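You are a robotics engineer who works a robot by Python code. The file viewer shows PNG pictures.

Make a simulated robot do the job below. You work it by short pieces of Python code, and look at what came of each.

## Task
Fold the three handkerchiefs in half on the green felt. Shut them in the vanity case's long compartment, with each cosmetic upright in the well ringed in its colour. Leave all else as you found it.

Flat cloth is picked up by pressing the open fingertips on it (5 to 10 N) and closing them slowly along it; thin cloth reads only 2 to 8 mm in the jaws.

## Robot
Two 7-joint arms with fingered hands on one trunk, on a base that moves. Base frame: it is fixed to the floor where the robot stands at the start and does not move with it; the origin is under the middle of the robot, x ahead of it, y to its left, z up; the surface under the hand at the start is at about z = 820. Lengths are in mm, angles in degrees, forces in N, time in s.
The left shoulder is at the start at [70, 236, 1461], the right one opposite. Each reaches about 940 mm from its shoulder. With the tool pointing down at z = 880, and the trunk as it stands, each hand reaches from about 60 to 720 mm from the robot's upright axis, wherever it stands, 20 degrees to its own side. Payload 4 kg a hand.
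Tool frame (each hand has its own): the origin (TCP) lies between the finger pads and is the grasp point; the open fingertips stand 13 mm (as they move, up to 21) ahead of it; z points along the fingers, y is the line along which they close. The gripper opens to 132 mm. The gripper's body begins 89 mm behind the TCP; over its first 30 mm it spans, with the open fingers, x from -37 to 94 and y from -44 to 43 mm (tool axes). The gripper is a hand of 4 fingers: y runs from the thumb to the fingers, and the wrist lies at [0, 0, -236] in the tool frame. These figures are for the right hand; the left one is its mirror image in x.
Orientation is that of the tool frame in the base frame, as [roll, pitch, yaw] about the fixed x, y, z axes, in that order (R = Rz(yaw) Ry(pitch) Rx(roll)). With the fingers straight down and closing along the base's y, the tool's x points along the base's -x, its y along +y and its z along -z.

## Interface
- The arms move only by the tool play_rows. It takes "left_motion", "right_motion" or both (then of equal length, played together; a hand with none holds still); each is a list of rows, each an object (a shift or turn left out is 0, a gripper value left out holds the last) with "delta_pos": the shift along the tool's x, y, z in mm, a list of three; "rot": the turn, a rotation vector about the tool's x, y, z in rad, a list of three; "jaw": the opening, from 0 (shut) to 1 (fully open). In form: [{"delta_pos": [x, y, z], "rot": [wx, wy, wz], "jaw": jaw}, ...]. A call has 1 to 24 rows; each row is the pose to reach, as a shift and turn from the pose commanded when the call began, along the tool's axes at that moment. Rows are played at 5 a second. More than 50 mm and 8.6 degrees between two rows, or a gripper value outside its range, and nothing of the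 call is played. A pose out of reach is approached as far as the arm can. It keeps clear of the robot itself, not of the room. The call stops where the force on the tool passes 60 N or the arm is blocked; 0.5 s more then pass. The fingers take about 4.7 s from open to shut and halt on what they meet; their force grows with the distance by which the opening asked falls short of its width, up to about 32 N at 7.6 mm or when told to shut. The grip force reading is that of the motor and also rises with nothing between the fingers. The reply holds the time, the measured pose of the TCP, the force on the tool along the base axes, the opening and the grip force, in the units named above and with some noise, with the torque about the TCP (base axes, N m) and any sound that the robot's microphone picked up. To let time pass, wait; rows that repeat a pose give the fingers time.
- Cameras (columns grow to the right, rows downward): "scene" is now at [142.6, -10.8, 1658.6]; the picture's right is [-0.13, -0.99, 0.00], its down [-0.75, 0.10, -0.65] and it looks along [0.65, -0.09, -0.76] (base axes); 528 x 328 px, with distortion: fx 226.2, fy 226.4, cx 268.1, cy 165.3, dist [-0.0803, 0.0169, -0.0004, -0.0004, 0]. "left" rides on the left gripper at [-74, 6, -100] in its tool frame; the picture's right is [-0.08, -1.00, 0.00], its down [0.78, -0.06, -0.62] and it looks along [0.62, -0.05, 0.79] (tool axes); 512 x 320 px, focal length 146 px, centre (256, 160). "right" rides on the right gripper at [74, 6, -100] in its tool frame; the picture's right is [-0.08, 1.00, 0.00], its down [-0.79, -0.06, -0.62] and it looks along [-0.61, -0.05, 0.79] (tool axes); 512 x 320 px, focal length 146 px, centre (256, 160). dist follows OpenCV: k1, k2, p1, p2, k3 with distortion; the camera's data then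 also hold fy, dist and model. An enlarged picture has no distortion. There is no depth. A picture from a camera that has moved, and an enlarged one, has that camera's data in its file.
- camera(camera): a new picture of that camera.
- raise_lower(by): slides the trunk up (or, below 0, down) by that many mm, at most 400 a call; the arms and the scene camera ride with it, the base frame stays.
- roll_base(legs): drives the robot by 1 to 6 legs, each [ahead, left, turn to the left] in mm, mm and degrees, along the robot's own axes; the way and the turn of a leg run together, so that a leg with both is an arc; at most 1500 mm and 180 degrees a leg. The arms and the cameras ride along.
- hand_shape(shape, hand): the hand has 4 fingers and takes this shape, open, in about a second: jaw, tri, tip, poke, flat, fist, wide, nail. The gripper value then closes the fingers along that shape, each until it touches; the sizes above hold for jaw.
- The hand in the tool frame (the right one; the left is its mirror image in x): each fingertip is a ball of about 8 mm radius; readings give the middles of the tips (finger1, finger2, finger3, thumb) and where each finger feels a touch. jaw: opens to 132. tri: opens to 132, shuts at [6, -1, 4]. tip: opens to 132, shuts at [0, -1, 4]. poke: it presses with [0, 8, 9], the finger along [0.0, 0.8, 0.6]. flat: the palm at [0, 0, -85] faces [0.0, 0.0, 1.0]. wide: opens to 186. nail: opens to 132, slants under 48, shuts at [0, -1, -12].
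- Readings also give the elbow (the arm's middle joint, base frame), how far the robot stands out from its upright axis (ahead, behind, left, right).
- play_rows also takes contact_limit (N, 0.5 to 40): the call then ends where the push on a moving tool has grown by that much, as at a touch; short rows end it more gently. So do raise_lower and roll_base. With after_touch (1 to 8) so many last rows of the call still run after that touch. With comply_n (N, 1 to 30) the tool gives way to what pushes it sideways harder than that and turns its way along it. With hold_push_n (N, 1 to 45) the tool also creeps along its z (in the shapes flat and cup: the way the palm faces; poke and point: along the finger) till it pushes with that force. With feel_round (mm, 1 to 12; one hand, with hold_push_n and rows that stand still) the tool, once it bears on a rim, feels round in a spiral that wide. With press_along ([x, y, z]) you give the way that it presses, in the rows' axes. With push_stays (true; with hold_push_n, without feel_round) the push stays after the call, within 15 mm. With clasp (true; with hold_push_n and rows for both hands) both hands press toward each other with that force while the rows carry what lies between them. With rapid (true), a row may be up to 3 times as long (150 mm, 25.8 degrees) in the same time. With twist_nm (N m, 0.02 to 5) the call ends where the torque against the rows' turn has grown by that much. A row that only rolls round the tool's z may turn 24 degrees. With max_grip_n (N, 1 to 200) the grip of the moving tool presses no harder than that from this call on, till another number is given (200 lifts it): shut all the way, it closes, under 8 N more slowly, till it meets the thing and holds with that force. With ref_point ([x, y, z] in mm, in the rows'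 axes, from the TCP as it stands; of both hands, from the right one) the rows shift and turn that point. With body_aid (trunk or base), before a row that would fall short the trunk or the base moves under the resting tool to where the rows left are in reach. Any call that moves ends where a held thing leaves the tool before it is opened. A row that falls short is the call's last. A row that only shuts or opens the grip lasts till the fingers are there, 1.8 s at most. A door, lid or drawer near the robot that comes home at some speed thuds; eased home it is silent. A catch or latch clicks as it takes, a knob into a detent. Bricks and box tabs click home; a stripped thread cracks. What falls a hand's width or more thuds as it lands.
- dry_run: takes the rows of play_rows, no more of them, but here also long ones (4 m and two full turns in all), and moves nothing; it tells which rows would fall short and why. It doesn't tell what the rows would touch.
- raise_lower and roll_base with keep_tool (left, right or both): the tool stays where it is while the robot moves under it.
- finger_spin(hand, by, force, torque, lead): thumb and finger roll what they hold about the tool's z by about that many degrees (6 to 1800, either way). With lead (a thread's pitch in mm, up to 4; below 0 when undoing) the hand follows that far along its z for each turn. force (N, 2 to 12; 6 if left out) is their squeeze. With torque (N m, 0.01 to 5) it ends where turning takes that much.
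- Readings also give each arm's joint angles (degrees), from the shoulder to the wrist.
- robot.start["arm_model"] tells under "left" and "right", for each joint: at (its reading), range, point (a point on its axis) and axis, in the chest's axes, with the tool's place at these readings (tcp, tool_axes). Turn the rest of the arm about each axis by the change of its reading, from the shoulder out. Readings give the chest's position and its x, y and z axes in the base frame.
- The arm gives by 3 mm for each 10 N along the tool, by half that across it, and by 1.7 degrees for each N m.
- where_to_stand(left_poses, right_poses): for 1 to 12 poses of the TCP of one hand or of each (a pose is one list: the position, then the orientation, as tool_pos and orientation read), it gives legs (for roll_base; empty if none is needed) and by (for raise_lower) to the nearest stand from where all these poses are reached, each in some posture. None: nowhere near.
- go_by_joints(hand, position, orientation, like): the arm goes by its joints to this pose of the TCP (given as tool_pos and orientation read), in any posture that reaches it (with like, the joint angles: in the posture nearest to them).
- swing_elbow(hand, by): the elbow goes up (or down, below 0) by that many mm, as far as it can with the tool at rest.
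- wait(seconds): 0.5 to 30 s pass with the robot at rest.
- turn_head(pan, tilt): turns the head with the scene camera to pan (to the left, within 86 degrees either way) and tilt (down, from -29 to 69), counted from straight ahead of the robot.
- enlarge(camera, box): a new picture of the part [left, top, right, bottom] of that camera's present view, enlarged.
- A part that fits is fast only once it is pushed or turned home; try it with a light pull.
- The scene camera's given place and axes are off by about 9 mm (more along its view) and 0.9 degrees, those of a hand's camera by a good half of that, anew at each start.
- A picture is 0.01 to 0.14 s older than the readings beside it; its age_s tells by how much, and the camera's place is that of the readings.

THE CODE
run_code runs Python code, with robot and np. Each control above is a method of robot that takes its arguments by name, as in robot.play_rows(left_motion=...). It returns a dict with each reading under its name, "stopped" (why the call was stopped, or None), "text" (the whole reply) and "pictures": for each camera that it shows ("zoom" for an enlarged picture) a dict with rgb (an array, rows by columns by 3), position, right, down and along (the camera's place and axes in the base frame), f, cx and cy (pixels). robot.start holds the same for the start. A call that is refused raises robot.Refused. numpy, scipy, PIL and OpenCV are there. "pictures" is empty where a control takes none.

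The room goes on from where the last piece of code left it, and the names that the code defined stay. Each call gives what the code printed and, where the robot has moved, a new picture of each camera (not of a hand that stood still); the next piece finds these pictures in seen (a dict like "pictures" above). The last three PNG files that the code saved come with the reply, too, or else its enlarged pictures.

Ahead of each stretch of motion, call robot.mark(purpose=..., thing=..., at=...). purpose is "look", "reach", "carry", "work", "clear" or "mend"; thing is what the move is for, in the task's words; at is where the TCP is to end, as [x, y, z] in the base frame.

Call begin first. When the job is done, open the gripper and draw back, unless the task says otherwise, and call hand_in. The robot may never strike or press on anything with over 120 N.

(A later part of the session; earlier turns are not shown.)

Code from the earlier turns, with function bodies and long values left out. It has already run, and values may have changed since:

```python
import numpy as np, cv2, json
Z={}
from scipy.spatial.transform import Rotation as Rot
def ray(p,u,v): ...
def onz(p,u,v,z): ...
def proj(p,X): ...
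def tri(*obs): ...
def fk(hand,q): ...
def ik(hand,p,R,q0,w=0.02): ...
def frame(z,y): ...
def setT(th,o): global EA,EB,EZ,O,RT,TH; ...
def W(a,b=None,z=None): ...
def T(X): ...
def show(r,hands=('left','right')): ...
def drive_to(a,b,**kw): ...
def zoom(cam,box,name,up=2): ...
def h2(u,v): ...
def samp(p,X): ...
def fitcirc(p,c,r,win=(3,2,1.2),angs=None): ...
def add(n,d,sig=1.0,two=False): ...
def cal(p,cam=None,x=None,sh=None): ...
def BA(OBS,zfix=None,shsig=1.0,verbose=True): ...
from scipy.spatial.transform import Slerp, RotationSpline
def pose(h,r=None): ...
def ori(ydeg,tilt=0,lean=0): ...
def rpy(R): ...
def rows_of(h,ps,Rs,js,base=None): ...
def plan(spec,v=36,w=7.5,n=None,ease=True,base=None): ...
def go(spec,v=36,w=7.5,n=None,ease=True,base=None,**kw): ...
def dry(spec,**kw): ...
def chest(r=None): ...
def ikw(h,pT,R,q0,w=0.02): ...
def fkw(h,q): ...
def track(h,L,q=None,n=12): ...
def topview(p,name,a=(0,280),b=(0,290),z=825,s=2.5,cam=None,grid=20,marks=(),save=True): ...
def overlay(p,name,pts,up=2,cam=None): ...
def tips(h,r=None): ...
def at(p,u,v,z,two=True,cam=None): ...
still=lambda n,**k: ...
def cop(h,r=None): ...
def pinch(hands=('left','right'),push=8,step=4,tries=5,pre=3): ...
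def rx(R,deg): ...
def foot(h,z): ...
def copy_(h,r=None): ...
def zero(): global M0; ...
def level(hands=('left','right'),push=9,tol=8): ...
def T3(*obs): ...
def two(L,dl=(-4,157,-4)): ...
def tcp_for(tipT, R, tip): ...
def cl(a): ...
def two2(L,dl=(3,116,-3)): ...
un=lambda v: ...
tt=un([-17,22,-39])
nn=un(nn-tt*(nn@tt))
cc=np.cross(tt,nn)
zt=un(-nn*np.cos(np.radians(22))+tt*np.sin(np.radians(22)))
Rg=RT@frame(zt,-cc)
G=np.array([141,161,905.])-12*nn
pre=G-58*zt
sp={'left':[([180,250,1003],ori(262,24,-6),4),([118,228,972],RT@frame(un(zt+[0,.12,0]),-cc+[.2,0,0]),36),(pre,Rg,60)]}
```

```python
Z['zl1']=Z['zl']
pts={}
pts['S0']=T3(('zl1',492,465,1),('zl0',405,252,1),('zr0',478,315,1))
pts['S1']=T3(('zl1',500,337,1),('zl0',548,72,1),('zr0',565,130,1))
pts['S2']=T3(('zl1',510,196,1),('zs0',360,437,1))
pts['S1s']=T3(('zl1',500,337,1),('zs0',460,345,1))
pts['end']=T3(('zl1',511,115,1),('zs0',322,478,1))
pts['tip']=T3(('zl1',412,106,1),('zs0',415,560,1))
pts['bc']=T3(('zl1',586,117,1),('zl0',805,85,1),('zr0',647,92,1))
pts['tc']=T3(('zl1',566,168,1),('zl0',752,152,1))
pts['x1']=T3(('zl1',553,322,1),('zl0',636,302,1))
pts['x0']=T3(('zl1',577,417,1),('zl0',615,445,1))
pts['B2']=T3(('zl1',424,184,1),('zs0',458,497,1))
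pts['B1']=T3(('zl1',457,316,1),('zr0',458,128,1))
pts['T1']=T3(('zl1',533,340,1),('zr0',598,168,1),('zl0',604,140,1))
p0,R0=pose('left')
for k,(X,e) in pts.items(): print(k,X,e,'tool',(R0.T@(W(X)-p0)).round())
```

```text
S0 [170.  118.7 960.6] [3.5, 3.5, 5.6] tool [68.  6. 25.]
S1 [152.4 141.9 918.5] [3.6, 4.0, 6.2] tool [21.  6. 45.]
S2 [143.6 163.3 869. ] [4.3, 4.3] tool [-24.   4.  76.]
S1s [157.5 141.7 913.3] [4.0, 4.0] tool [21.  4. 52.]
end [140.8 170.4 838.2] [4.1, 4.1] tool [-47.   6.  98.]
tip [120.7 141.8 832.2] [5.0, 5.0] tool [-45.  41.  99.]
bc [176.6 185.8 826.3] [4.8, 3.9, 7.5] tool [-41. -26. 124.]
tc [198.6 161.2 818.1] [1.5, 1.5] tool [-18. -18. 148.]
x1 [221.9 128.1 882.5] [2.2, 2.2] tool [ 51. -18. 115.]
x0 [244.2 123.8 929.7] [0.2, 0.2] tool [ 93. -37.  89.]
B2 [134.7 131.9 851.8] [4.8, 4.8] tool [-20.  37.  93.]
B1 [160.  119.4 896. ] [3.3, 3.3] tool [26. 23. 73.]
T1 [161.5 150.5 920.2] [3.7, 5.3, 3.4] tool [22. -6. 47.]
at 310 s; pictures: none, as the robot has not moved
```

```python
for k,obs in {'S0':[('zl1',492,465,1),('zr',291,358,1)],'S1':[('zl1',500,337,1),('zr',388,152,1)],'S0s':[('zl1',492,465,1),('zs',607,203,1)],'bc':[('zl1',586,117,1),('zr',482,104,1)],
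  'S0old':[('zr0',478,315,1),('zl0',405,252,1)],'S1old':[('zr0',565,130,1),('zl0',548,72,1)],'S0rs':[('zr',291,358,1),('zs',607,203,1)],'tc':[('zl1',566,168,1),('zs',400,260,1)]}.items():
    X,e=T3(*obs); print(k,X,e,'tool',(R0.T@(W(X)-p0)).round())
for n,u,v in [('zr0',565,130),('zr',388,152),('zr0',478,315),('zr',291,358)]: print(n,at(Z[n],u,v,930).round(1))
for n,u,v in [('zl1',586,117),('zl0',805,85),('zs0',278,378),('zr0',647,92),('zr',482,104)]: print('bc',n,at(Z[n],u,v,826).round(1))
# rays of the crease points in the left tool frame
q=cal(Z['zl1'])
for k,(u,v) in {'end':(511,115),'S2':(510,196),'S1':(500,337),'S0':(492,465)}.items():
    o,d=ray(q,*h2(u,v)); o=R0.T@(o-p0); d=R0.T@d; print(k,[(o+d*s/np.linalg.norm(d)).round().tolist() for s in (160,175,190)])
```

```text
S0 [172.5 119.7 958.9] [4.1, 4.1] tool [68.  4. 28.]
S1 [155.6 143.  915.9] [4.5, 4.5] tool [21.  4. 49.]
S0s [173.8 119.1 957.3] [4.0, 4.0] tool [68.  4. 30.]
bc [179.5 187.8 822.3] [5.6, 5.6] tool [-42. -28. 128.]
S0old [166.2 121.6 969.8] [2.9, 2.9] tool [69.  4. 15.]
S1old [149.5 143.6 931.3] [3.2, 3.2] tool [25.  4. 33.]
S0rs [175.4 122.8 959.5] [0.1, 0.1] tool [68. -0. 28.]
tc [206.8 165.1 812.4] [4.8, 4.8] tool [-18. -25. 156.]
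zr0 [153.3 143.8 930. ]
zr [153.8 143.7 930. ]
zr0 [193.7 124.8 930. ]
zr [193.2 125.1 930. ]
bc zl1 [170.3 185.4 826. ]
bc zl0 [175.3 182.  826. ]
bc zs0 [176.3 187.  826. ]
bc zr0 [182.6 191.6 826. ]
bc zr [182.3 191.2 826. ]
end [[-51.0, 10.0, 59.0], [-49.0, 10.0, 74.0], [-47.0, 10.0, 89.0]]
S2 [[-29.0, 8.0, 55.0], [-25.0, 8.0, 69.0], [-21.0, 8.0, 84.0]]
S1 [[12.0, 9.0, 37.0], [20.0, 8.0, 49.0], [28.0, 8.0, 62.0]]
S0 [[45.0, 9.0, 9.0], [56.0, 8.0, 19.0], [68.0, 8.0, 29.0]]
at 310 s; pictures: none, as the robot has not moved
```

```python
p0,R0=pose('left')
Rn=R0@Rot.from_euler('y',18,degrees=True).as_matrix(); Rh=R0@Rot.from_euler('y',11,degrees=True).as_matrix()
g1=T(p0+R0@np.array([-12,12,36])); g2=T(p0+R0@np.array([-3,13.5,73.5])); print(g1,g2)
sp={'left':[(g1,Rh,58),(g2,Rn,58)]}
m=plan(sp,v=16); tx=robot.dry_run(**m)['text']; print(tx)
if 'every row is in reach' in tx:
    r=robot.play_rows(**m); show(r,['left']); print(T(tips('left')).round())
    p=zoom('left',(136,40,376,240),'zl'); zoom('right',(220,0,420,140),'zr')
```

```text
[124.275 158.688 907.041] [148.793 144.059 881.072]
every row is in reach
left fingertips at the last pose, as now bent (base frame): [[478.0, -74.0, 853.0], [483.0, -88.0, 870.0], [489.0, -101.0, 889.0], [542.0, -44.0, 885.0]]
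t 311.7 stopped None base [155.0, 177.7, -17.3] chest z 1400.5
  left T [148.6 143.8 880.8] rpy [-163.6, -50.7, -67.3] F [0.  0.5 0.1] w 57.0 g 0.0 q [  67.    0. -141.  102.   24.  -72.   -2.]
   > left joints allow a turn about the tool's z of: [240.0, -290.0]
[[120. 124. 853.]
 [130. 113. 871.]
 [140. 102. 889.]
 [175. 171. 885.]]
at 312 s; pictures: scene, left, zl.png, zr.png
```

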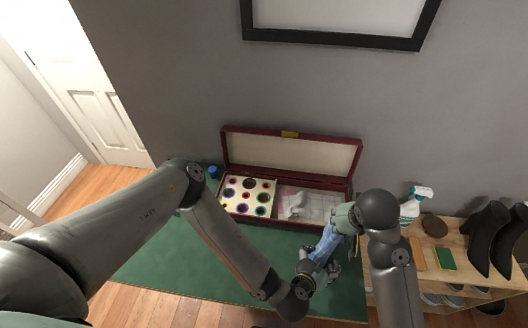

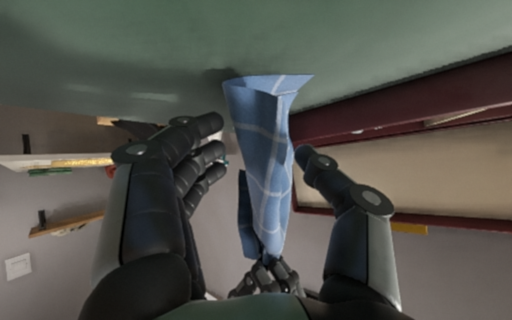

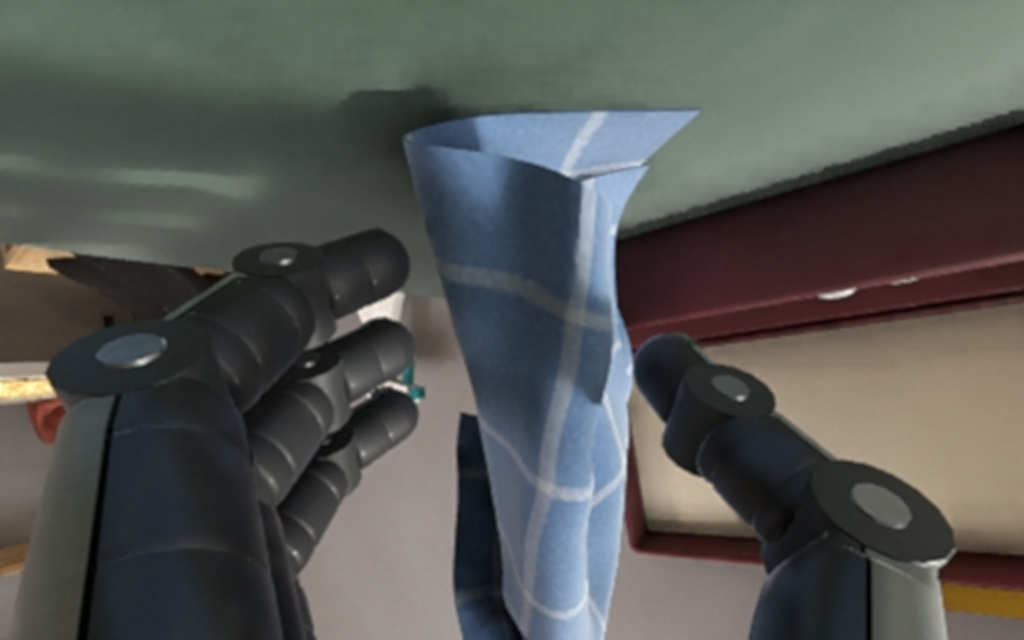

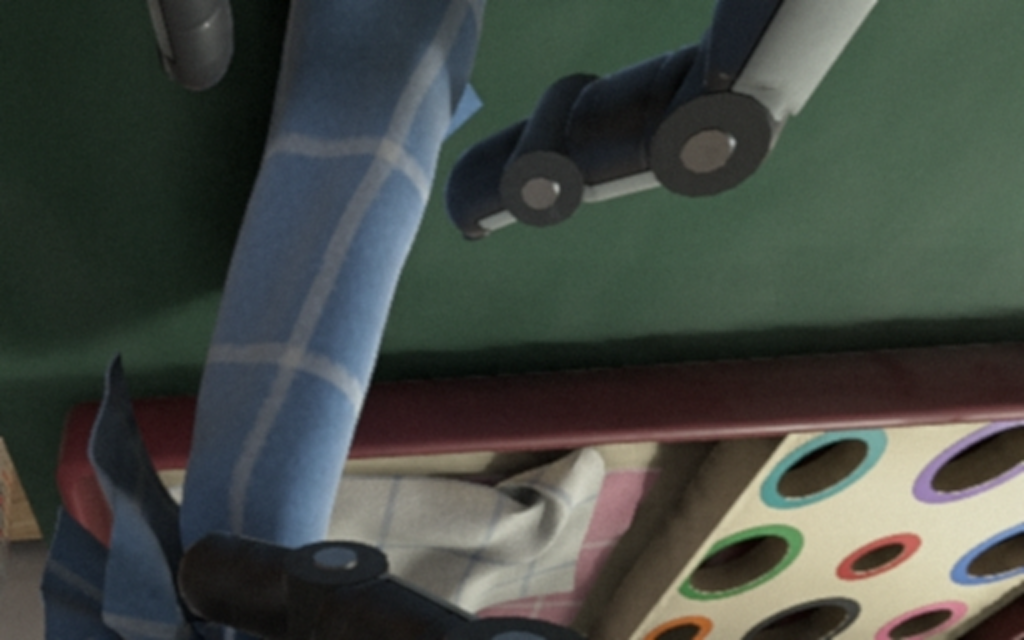

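```python
Z['zl2']=Z['zl']; p0,R0=pose('left')
for k,obs in {'end':[('zl1',511,115,1),('zl2',587,180,1)],'S2':[('zl1',510,196,1),('zl2',578,317,1)],'S1':[('zl1',500,337,1),('zl2',545,487,1)],'S0':[('zl1',492,465,1),('zl2',528,600,1)],
 'tip':[('zl1',410,107,1),('zl2',406,138,1)],'B2':[('zl1',424,184,1),('zl2',441,272,1)],'T2':[('zl1',535,204,1),('zl2',612,325,1)],'tc':[('zl1',566,168,1),('zl2',647,165,1)],'bc':[('zl1',586,117,1),('zl2',700,110,1)]}.items():
    X,e=T3(*obs); print(k,X,e,'tool',(R0.T@(W(X)-p0)).round())
```

```text
end [135.4 169.7 842.5] [1.2, 1.2] tool [-48.  -6.   4.]
S2 [141.1 161.2 869.4] [1.3, 1.3] tool [-20.  -7.  -5.]
S1 [155.6 138.7 913. ] [0.5, 0.5] tool [ 30.  -6. -13.]
S0 [172.7 115.7 956.8] [0.6, 0.6] tool [ 82.  -6. -19.]
tip [122.2 133.5 823.7] [0.3, 0.3] tool [-50.  34.  20.]
B2 [130.6 130.8 853.1] [1.2, 1.2] tool [-22.  26.   9.]
T2 [148.1 166.7 871.9] [0.9, 0.9] tool [-18. -16.  -4.]
tc [201.2 163.4 816.1] [1.5, 1.5] tool [-38. -35.  68.]
bc [179.6 184.8 816.3] [1.8, 1.8] tool [-57. -39.  45.]
at 312 s; pictures: none, as the robot has not moved
```

```python
a=np.radians(-10)
rows=[{'delta_pos':[0,0.5,4],'rot':[a/2,0,0]},{'delta_pos':[0,1,8],'rot':[a,0,0],'jaw':.35}]+[{'delta_pos':[0,1,8],'rot':[a,0,0],'jaw':0} for _ in range(10)]
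r=robot.play_rows(left_motion=rows,max_grip_n=9); show(r); print(np.round(r['left_fingertips'],1))
p=zoom('left',(156,60,376,200),'zl'); zoom('right',(220,0,420,140),'zr')
```

```text
t 317.7 stopped None base [155.0, 177.7, -17.3] chest z 1400.7
  left T [154.2 139.4 875.9] rpy [-173.5, -50.8, -67.4] F [-0.1  0.4  0. ] w 0.0 g 8.9 q [  67.    6. -139.  102.   24.  -57.   -5.]
  right T [ 200.1  110.7 1024.7] rpy [-179.9, 21.9, 162.9] F [-0.1 -0.9  0.8] w 2.6 g 9.1 q [  -3.    4.  -14.  132.   -9. -106.  -67.]
   > left joints allow a turn about the tool's z of: [180.0, -290.0]
[[-23.4  -4.3   2.6]
 [  0.3   7.8   8.4]
 [ 23.   -0.5   2.7]
 [  0.4  -8.8   4.5]]
at 318 s; pictures: scene, left, zl.png, zr.png
```

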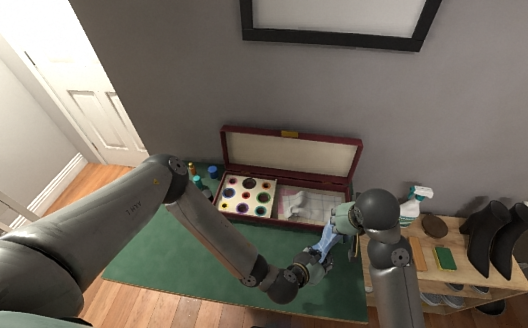

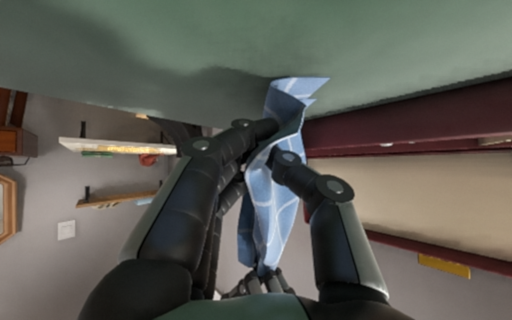

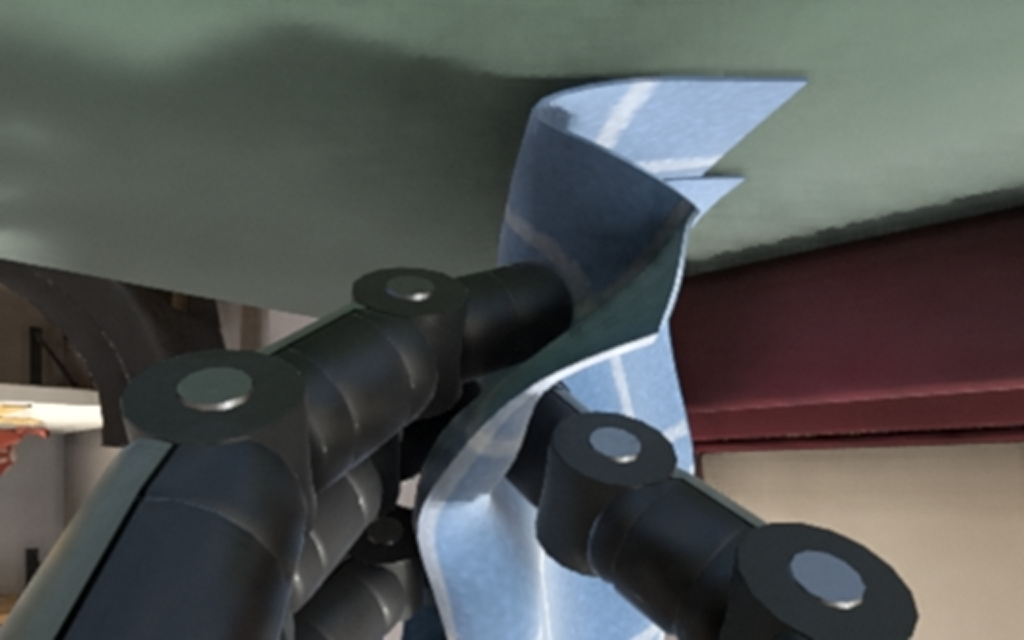

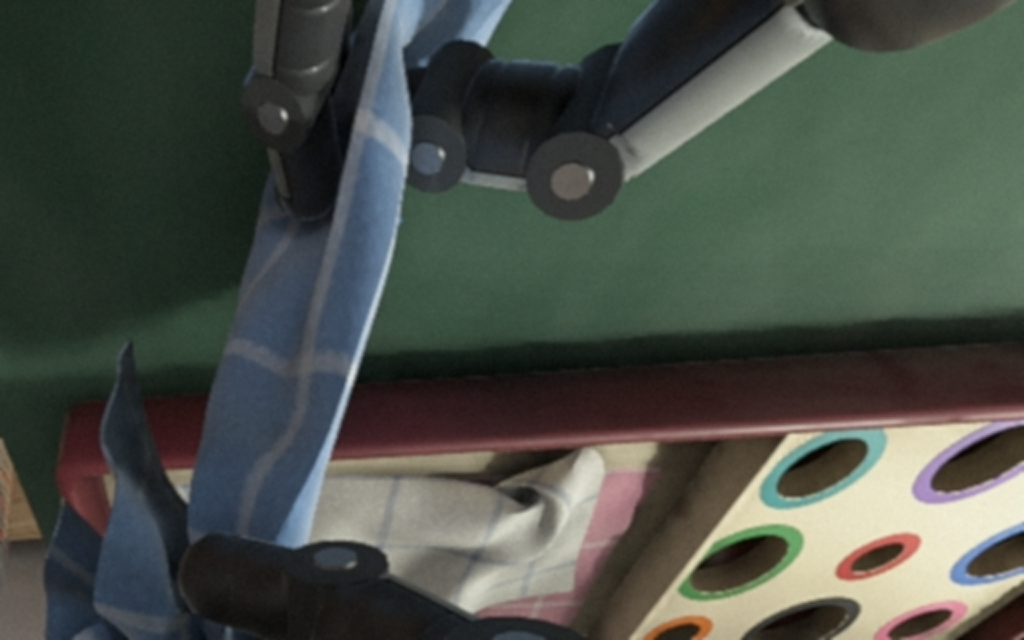

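```python
p0,R0=pose('left'); R3=ori(180,14,2); S=Slerp([0,1],Rot.from_matrix([R0,R3]))
sp={'left':[([160,165,903],S(.22).as_matrix()),([178,210,946],S(.62).as_matrix()),([196,238,1005],R3)]}
m=plan(sp,v=16,w=6); tx=robot.dry_run(**m)['text']; print(len(m['left_motion']),tx)
if 'every row is in reach' in tx:
    robot.mark(purpose='mend',thing='blue handkerchief',at=W(196,238,1005).tolist())
    r=robot.play_rows(**m); show(r); print(np.round(r['left_fingertips'],1))
    p=zoom('left',(96,0,416,200),'zl'); zoom('right',(160,0,480,200),'zr'); zoom('scene',(260,190,380,280),'zs')
```

```text
13 every row is in reach
left fingertips at the last pose, as now bent (base frame): [[593.0, 34.0, 1004.0], [578.0, 15.0, 995.0], [577.0, -9.0, 1001.0], [590.0, 10.0, 1003.0]]
t 321.0 stopped None base [155.0, 177.7, -17.3] chest z 1400.4
  left T [ 196.6  237.8 1004.6] rpy [-166.0, 2.1, -107.2] F [-0.1  0.1  0. ] w 0.0 g 9.0 q [  96.    1. -113.  105.  -71.  -13.   13.]
  right T [ 200.1  110.4 1024.6] rpy [-179.9, 21.9, 162.9] F [-0.3 -0.3  0.8] w 2.6 g 8.8 q [  -3.    4.  -14.  132.   -9. -106.  -67.]
   > left joints allow a turn about the tool's z of: [200.0, -160.0]
[[-23.4  -4.3   2.6]
 [  0.3   7.8   8.4]
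 [ 23.   -0.5   2.7]
 [  0.4  -8.2   3.5]]
at 322 s; pictures: scene, left, zl.png, zr.png, zs.png
```

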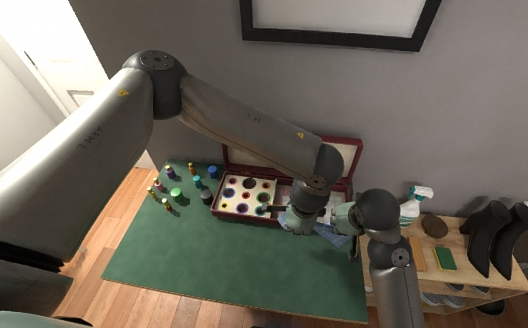

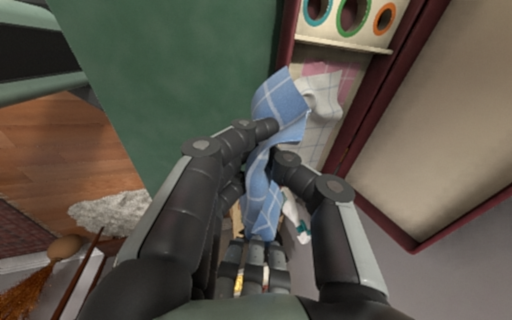

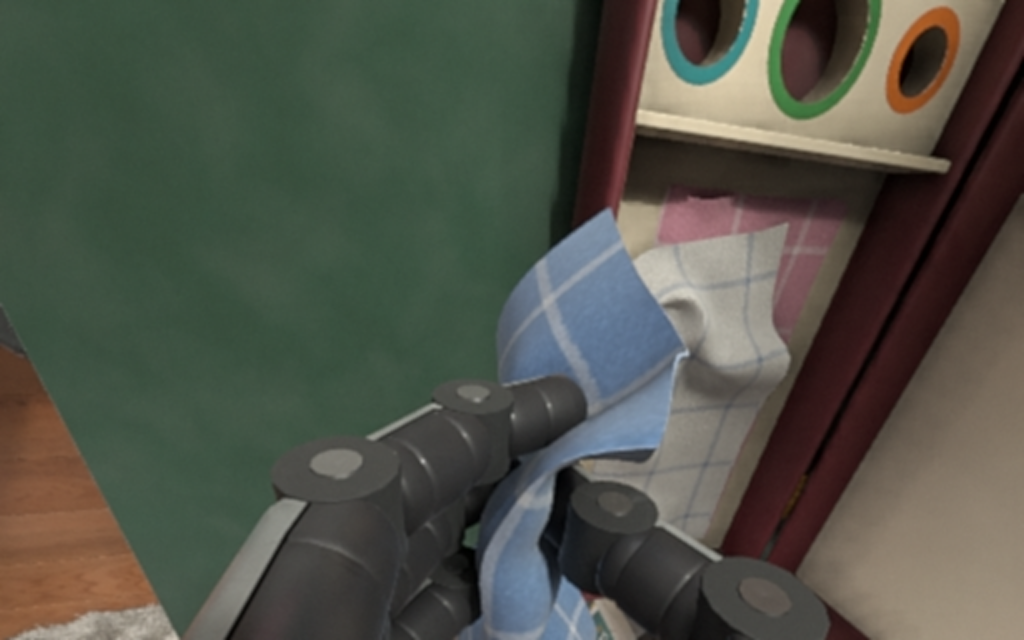

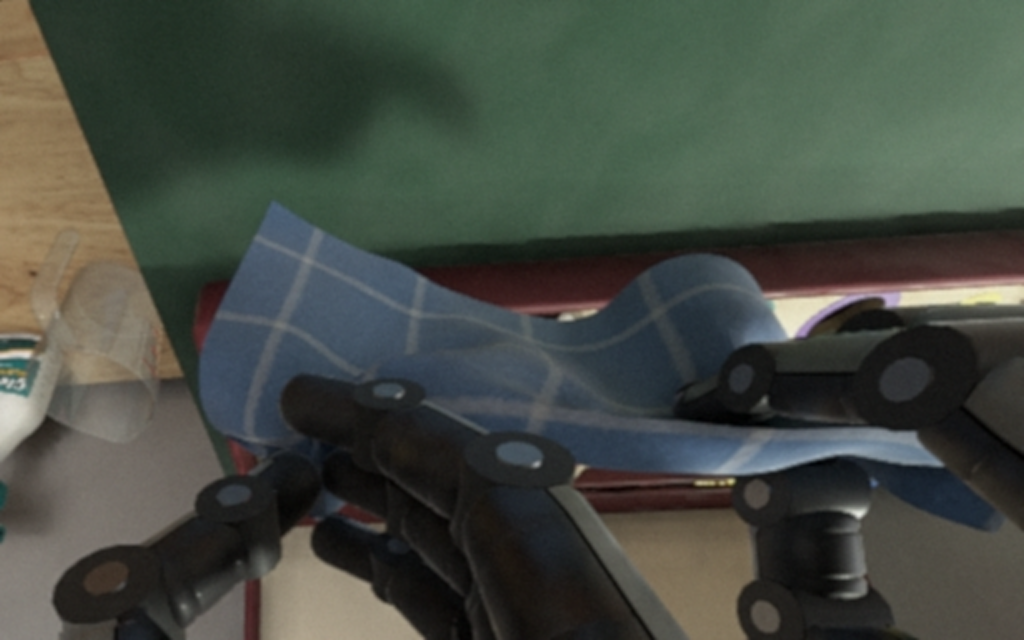

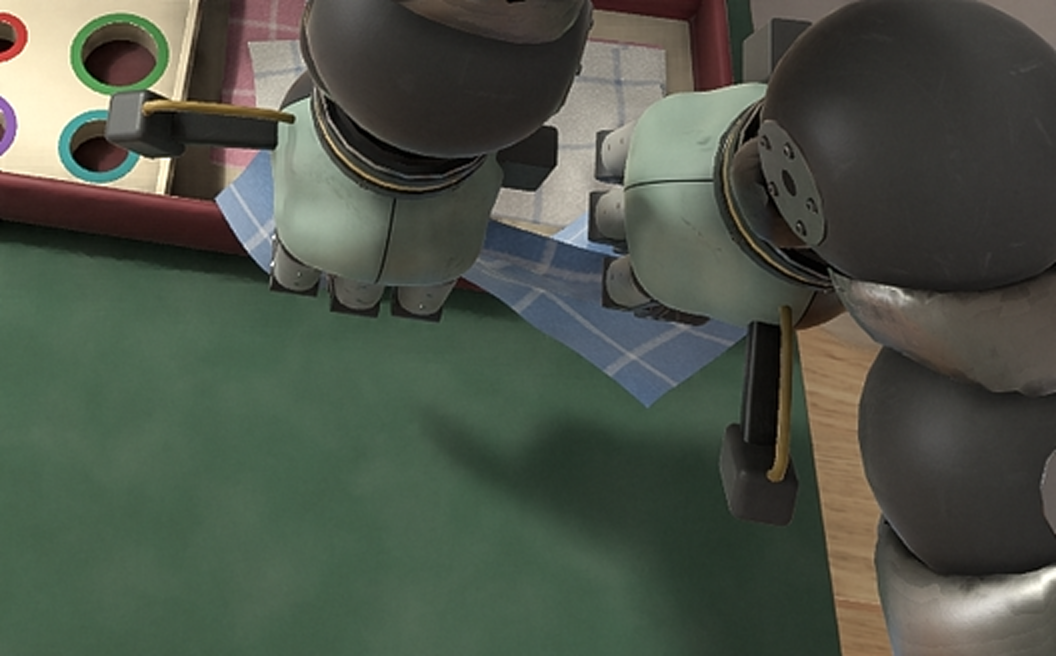

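```python
print('right low corner',T3(('zr',272,203,1),('zs',648,406,1)))
print('left low corner',T3(('zl',611,209,1),('zs',216,200,1)))
for z in (890,900,910,920,930): print(z,at(Z['zl'],611,209,z).round(),at(Z['zs'],216,200,z).round())
Rr=[(290,112,1022,25),(385,112,1015,28),(436,112,982,30),(428,112,958,26),(378,112,905,14),(324,112,853,0)]
Ll=[(288,240,1004,20),(383,242,998,26),(434,243,966,28),(428,243,943,25),(383,243,898,14),(334,243,864,0)]
def mk(Ll,Rr): return {'left':[([a,b,z],ori(180,t,2)) for a,b,z,t in Ll],'right':[([a,b,z],ori(90,t)) for a,b,z,t in Rr]}
dry(mk(Ll,Rr),v=26)
```

```text
right low corner (array([198. ,  92.9, 879.9]), [1.2, 1.2])
left low corner (array([226.3, 299.4, 963. ]), [2.5, 2.5])
890 [257. 298. 890.] [268. 300. 890.]
900 [253. 299. 900.] [263. 300. 900.]
910 [248. 299. 910.] [257. 300. 910.]
920 [244. 300. 920.] [252. 299. 920.]
930 [239. 300. 930.] [246. 299. 930.]
19 rows
every row is in reach
left fingertips at the last pose, as now bent (base frame): [[726.0, -2.0, 862.0], [708.0, -21.0, 856.0], [709.0, -45.0, 860.0], [723.0, -25.0, 861.0]]
right fingertips at the last pose, as now bent (base frame): [[645.0, -143.0, 850.0], [670.0, -140.0, 849.0], [690.0, -152.0, 851.0], [665.0, -156.0, 852.0]]
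at 322 s; pictures: scene
```

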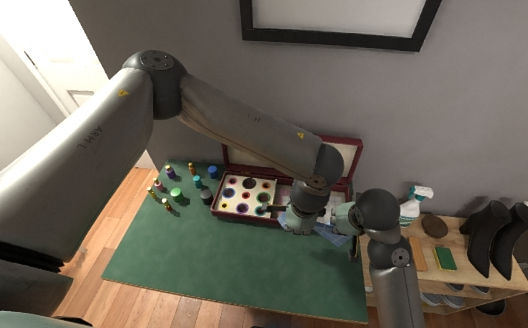

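```python
Rr=[(290,110,1026,25),(385,108,1020,28),(438,106,990,30),(430,106,964,27)]
Ll=[(286,238,1002,16),(378,238,992,20),(426,237,960,22),(422,237,936,21)]
sp=mk(Ll,Rr); m=plan(sp,v=22); tx=robot.dry_run(**m)['text']; print(len(m['left_motion']),tx)
if 'every row is in reach' in tx:
    robot.mark(purpose='carry',thing='blue handkerchief',at=W(324,108,853).tolist())
    r=robot.play_rows(**m); show(r)
    p=zoom('left',(96,0,416,200),'zl'); zoom('right',(160,0,480,200),'zr'); zoom('scene',(260,160,380,240),'zs')
```

```text
15 every row is in reach
left fingertips at the last pose, as now bent (base frame): [[809.0, -34.0, 936.0], [794.0, -53.0, 926.0], [792.0, -77.0, 933.0], [805.0, -57.0, 936.0]]
right fingertips at the last pose, as now bent (base frame): [[748.0, -181.0, 952.0], [771.0, -177.0, 960.0], [788.0, -188.0, 973.0], [764.0, -193.0, 964.0]]
t 325.6 stopped None base [155.0, 177.7, -17.3] chest z 1400.8
  left T [421.3 237.  936.6] rpy [-158.8, 1.9, -107.2] F [0.  0.3 0. ] w 0.0 g 9.1 q [  85.   -8. -121.   52.  -55.   -6.  -25.]
  right T [430.6 106.3 964.3] rpy [-179.9, 27.3, 162.9] F [ 0.3 -0.6  1.4] w 2.6 g 8.8 q [ 24.   2. -12.  86.  -8. -81. -69.]
   > left joints allow a turn about the tool's z of: [160.0, -340.0]
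   > right joints allow a turn about the tool's z of: [120.0, -240.0]
at 326 s; pictures: scene, right, left, zl.png, zr.png, zs.png
```

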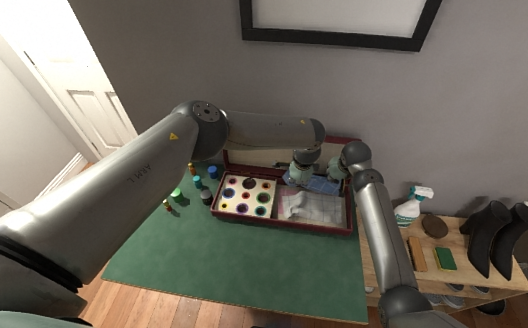

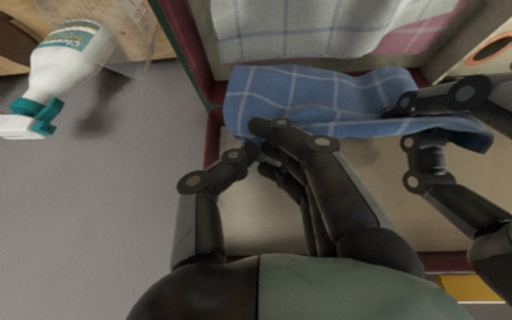

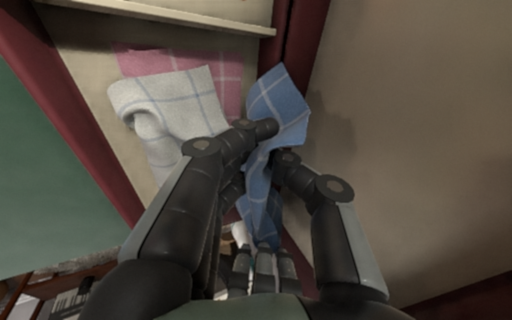

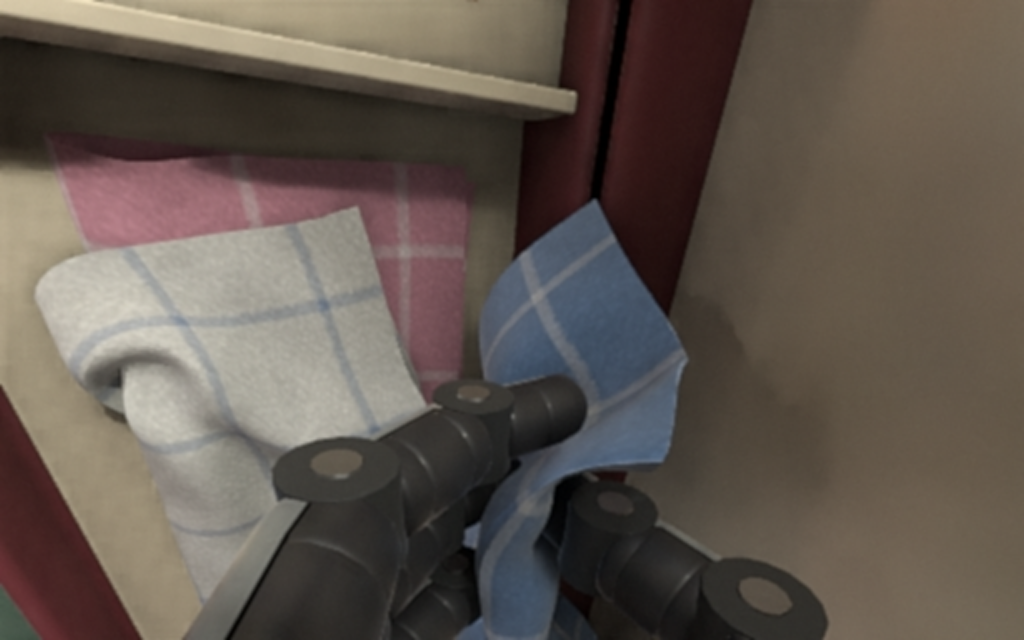

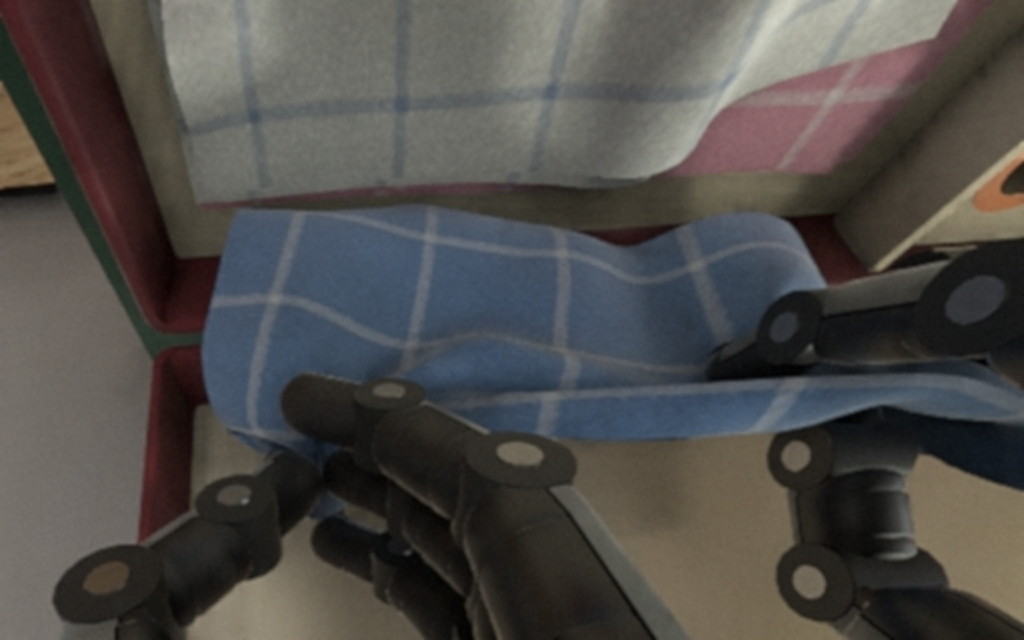

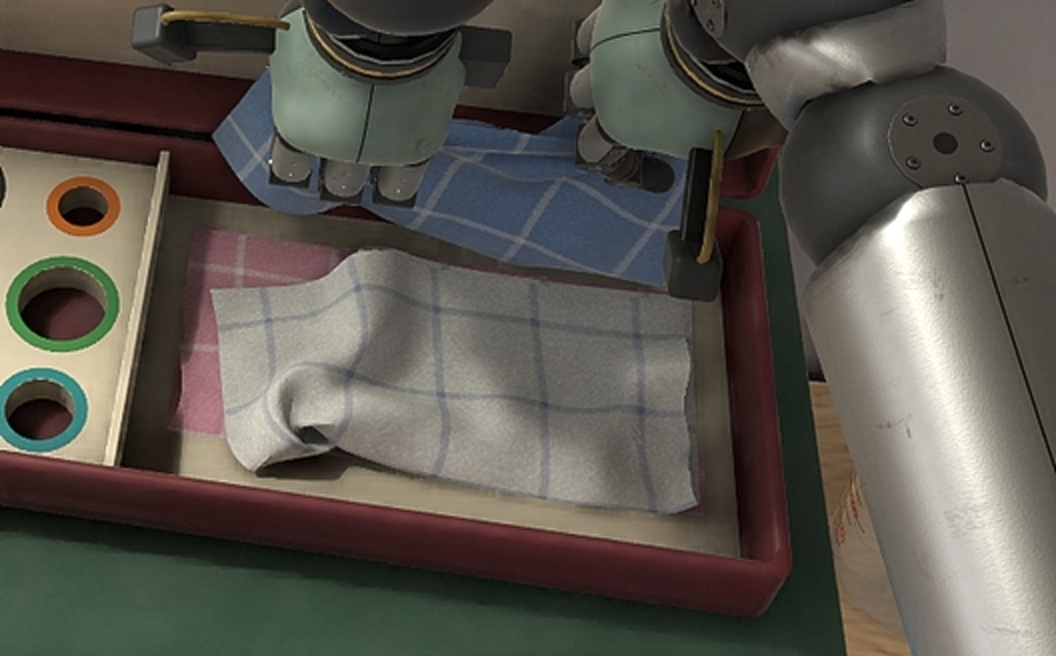

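```python
Rr=[(412,106,938,22),(375,106,902,14),(327,106,857,1)]
Ll=[(411,238,908,18),(380,239,886,11),(337,240,868,0)]
sp=mk(Ll,Rr); m=plan(sp,v=14); tx=robot.dry_run(**m)['text']; print(len(m['left_motion']),tx)
if 'every row is in reach' in tx:
    r=robot.play_rows(**m); show(r)
    p=zoom('left',(96,0,416,200),'zl'); zoom('right',(160,60,480,260),'zr'); zoom('scene',(260,160,380,240),'zs')
```

```text
13 every row is in reach
left fingertips at the last pose, as now bent (base frame): [[728.0, -6.0, 866.0], [710.0, -24.0, 860.0], [712.0, -49.0, 864.0], [725.0, -29.0, 865.0]]
right fingertips at the last pose, as now bent (base frame): [[645.0, -149.0, 854.0], [670.0, -146.0, 853.0], [690.0, -158.0, 855.0], [665.0, -163.0, 857.0]]
t 329.8 stopped None base [155.0, 177.7, -17.3] chest z 1401.0
  left T [337.2 239.7 868.1] rpy [179.7, 2.0, -107.1] F [-0.4 -0.7 -0.4] w 0.0 g 8.9 q [  74.  -16. -120.   29.  -65.   13.  -38.]
  right T [326.6 106.  857.5] rpy [179.8, 0.9, 163.0] F [-0.1  1.3  0.8] w 2.6 g 9.4 q [ 21.  -3.  -5.  75. -12. -95. -72.]
   > left joints allow a turn about the tool's z of: [160.0, -150.0]
   > right joints allow a turn about the tool's z of: [180.0, -170.0]
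at 330 s; pictures: scene, right, left, zl.png, zr.png, zs.png
```

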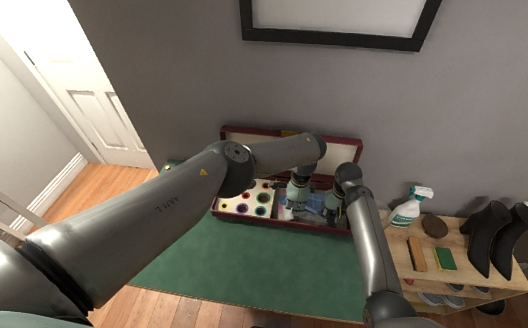

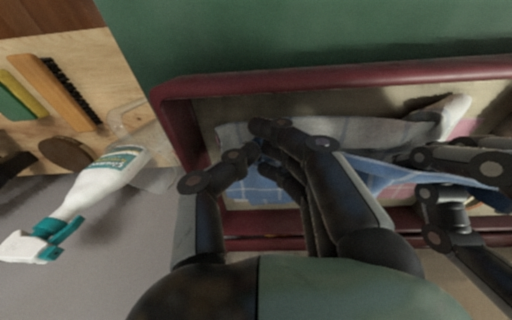

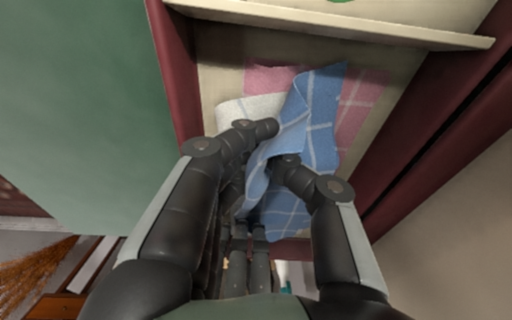

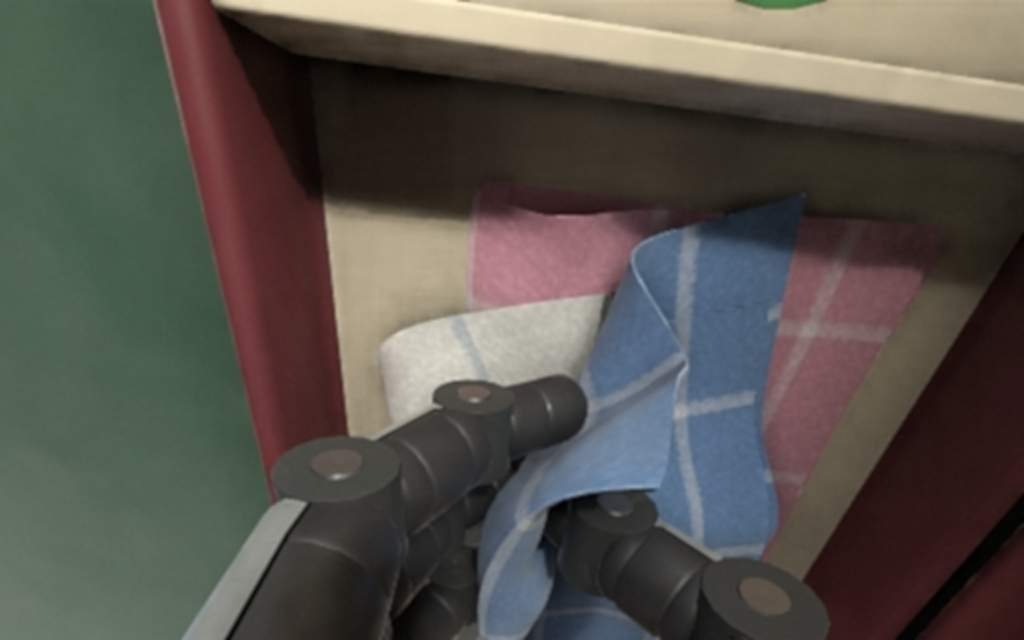

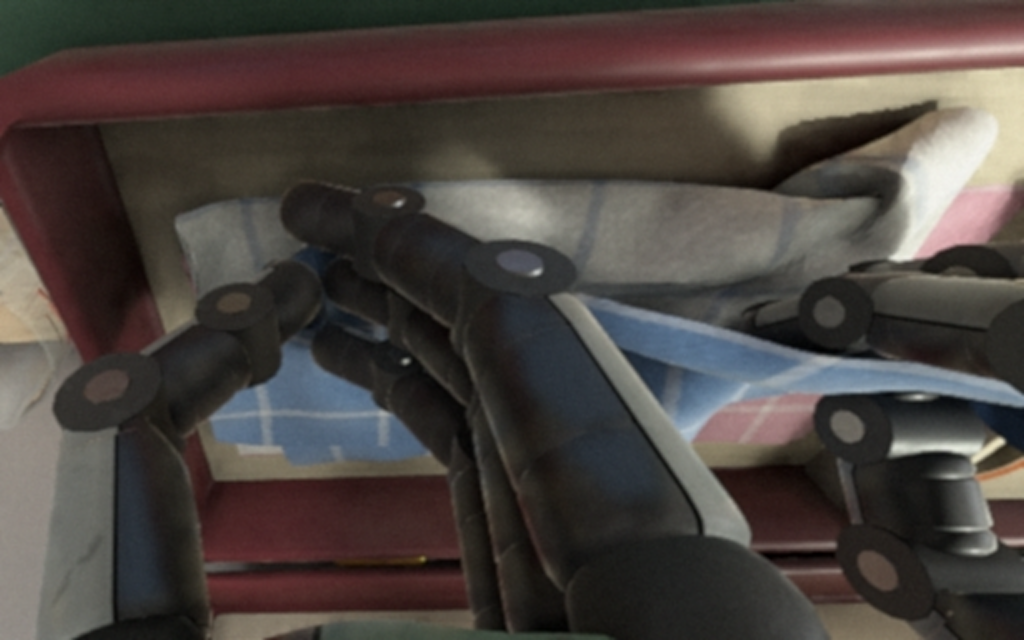

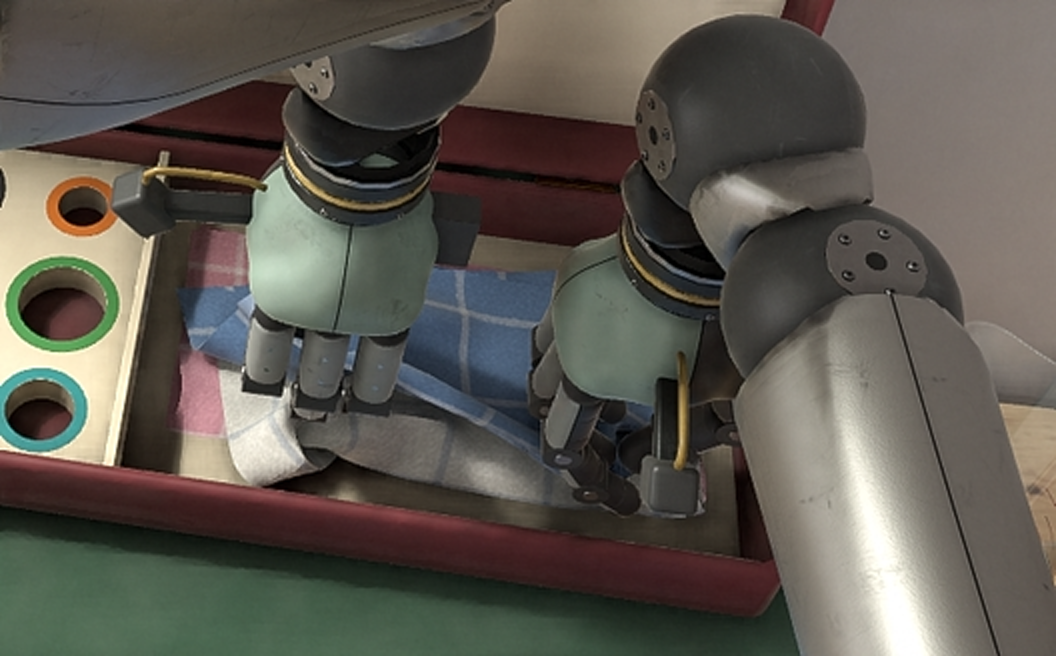

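```python
robot.mark(purpose='clear',thing='blue handkerchief',at=W(300,240,935).tolist())
sp={'left':[([335,240,866],ori(180,4,2),0),([329,240,869],ori(180,6,2),16),([322,240,876],ori(180,6,2),32)],
    'right':[([326,105,853],ori(90,1,2),0),([326,101,853],ori(90,1,2),16),([326,97,853.5],ori(90,1,2),30)]}
m=plan(sp,n=8,ease=False); tx=robot.dry_run(**m)['text']; print(tx)
if 'every row is in reach' in tx:
    r=robot.play_rows(**m); show(r)
    p=zoom('left',(96,0,416,200),'zl'); zoom('right',(160,60,480,260),'zr'); zoom('scene',(260,160,380,240),'zs')
```

```text
every row is in reach
left fingertips at the last pose, as now bent (base frame): [[714.0, -1.0, 874.0], [696.0, -20.0, 867.0], [697.0, -44.0, 872.0], [711.0, -25.0, 874.0]]
right fingertips at the last pose, as now bent (base frame): [[642.0, -158.0, 850.0], [667.0, -155.0, 849.0], [687.0, -166.0, 851.0], [661.0, -172.0, 852.0]]
t 332.5 stopped None base [155.0, 177.7, -17.3] chest z 1401.0
  left T [322.3 239.9 875.8] rpy [-174.2, 1.9, -106.9] F [-0.1  0.4 -0.1] w 31.0 g 0.1 q [  77.   -6. -114.   53.  -63.   -4.  -28.]
  right T [326.5  97.2 853.6] rpy [177.9, 0.8, 163.0] F [-0.2  0.4  0.3] w 29.3 g 0.1 q [ 21.  -4.  -1.  74. -13. -94. -74.]
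   > left joints allow a turn about the tool's z of: [170.0, -320.0]
   > right joints allow a turn about the tool's z of: [180.0, -190.0]
at 333 s; pictures: scene, right, left, zl.png, zr.png, zs.png
```

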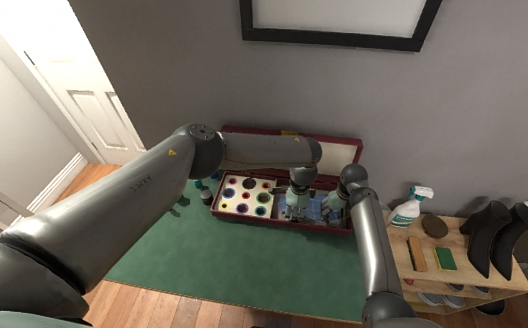

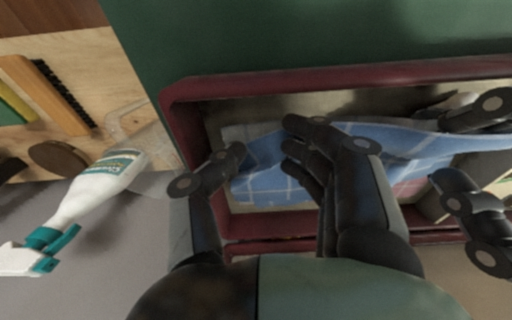

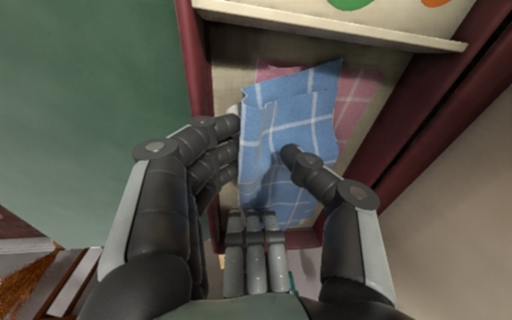

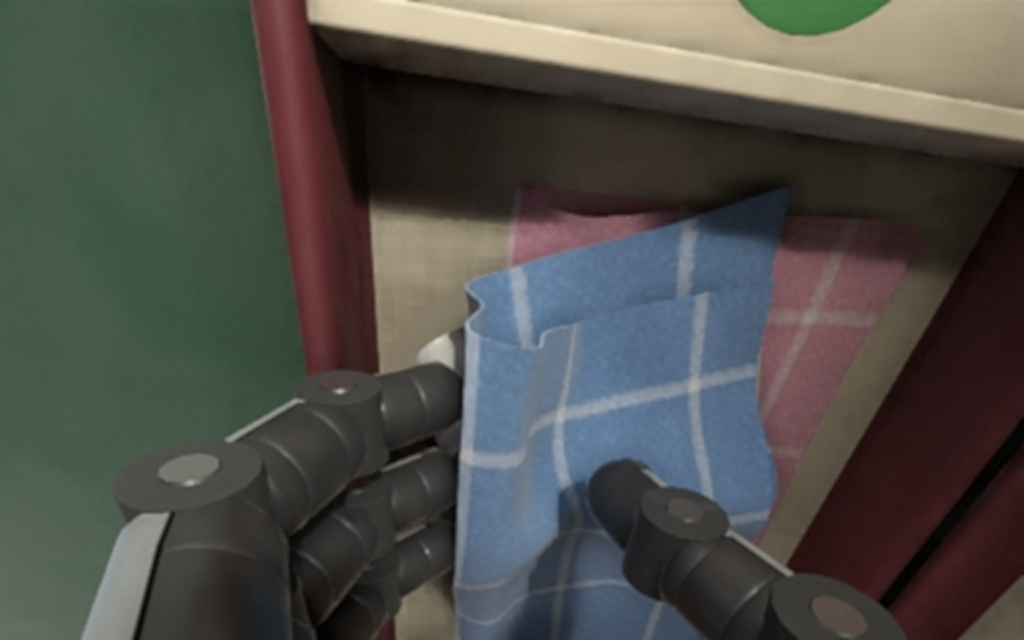

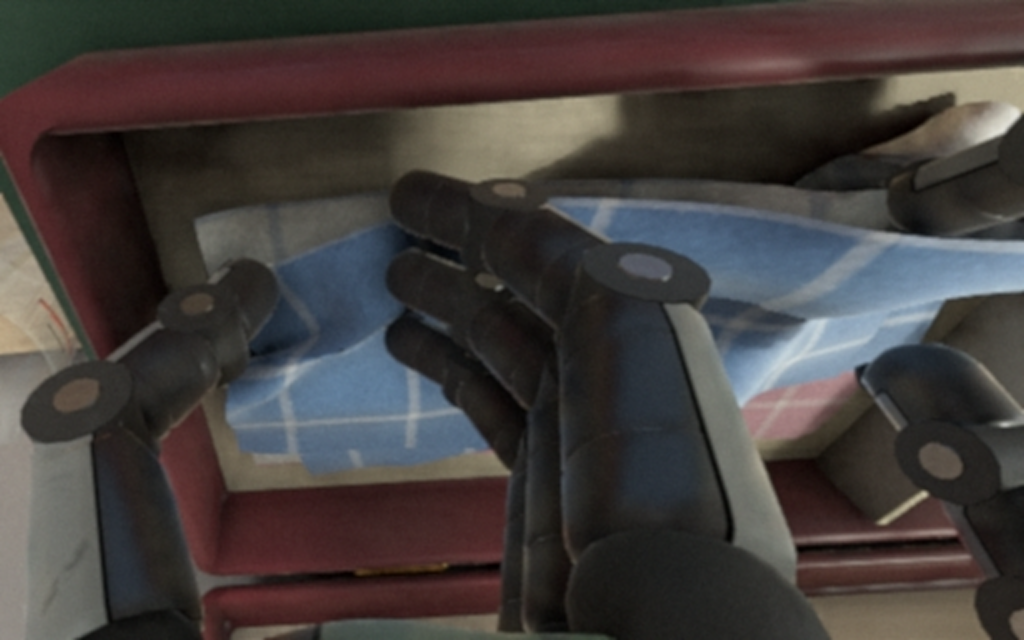

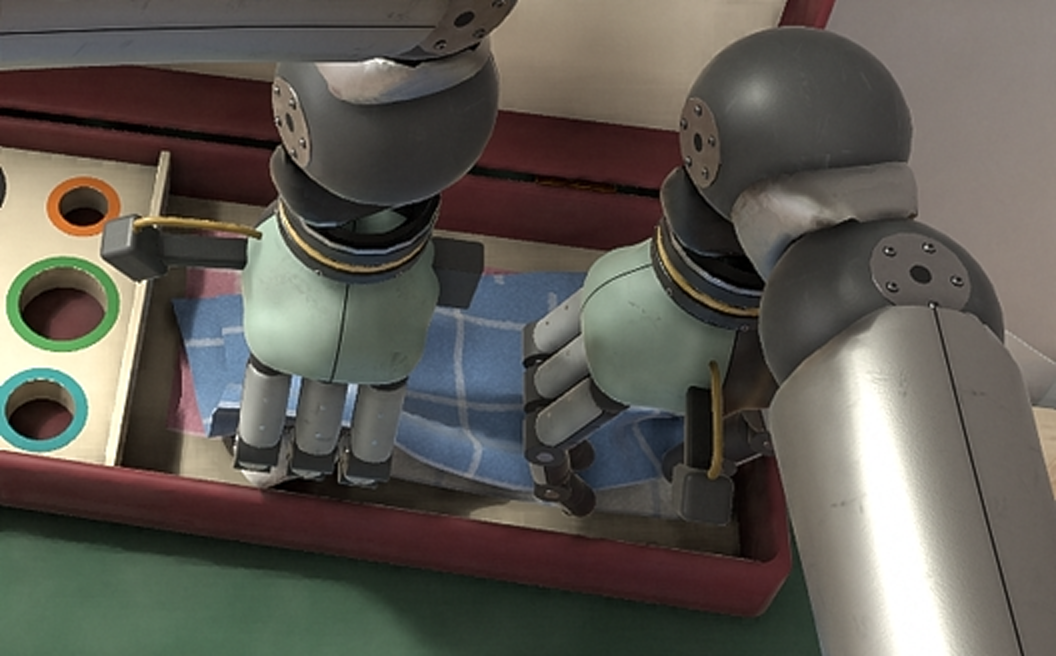

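```python
sp={'left':[([304,240,884],ori(180,6,2),34),([285,241,902],ori(180,7,1),34),([272,245,950],ori(180,8,0),34)],
    'right':[([326,97,868],ori(90,1,2),30),([322,97,900],ori(90,2,1),30),([300,97,950],ori(90,4,0),30)]}
m=plan(sp,v=16); tx=robot.dry_run(**m)['text']; print(tx)
if 'every row is in reach' in tx:
    r=robot.play_rows(**m); show(r)
    p=zoom('left',(196,20,476,195),'zl'); zoom('right',(180,60,460,235),'zr'); zoom('scene',(265,175,365,236),'zs')
```

```text
every row is in reach
left fingertips at the last pose, as now bent (base frame): [[641.0, 26.0, 941.0], [634.0, 4.0, 941.0], [627.0, -18.0, 941.0], [680.0, -10.0, 949.0]]
right fingertips at the last pose, as now bent (base frame): [[624.0, -123.0, 942.0], [646.0, -130.0, 945.0], [668.0, -137.0, 947.0], [632.0, -176.0, 946.0]]
t 334.9 stopped None base [155.0, 177.7, -17.3] chest z 1401.0
  left T [271.1 245.6 949.7] rpy [-172.0, 0.2, -107.2] F [-0.   0.4  0. ] w 32.6 g 0.1 q [  84.    5. -107.   82.  -70.  -12.  -13.]
  right T [299.3  97.3 950.1] rpy [-179.8, 4.4, 163.0] F [0.1 0.  0.2] w 29.3 g 0.1 q [  17.   -5.   -3.   96.  -15. -109.  -73.]
   > left joints allow a turn about the tool's z of: [180.0, -190.0]
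   > right joints allow a turn about the tool's z of: [290.0, -50.0]
at 335 s; pictures: scene, right, left, zl.png, zr.png, zs.png
```

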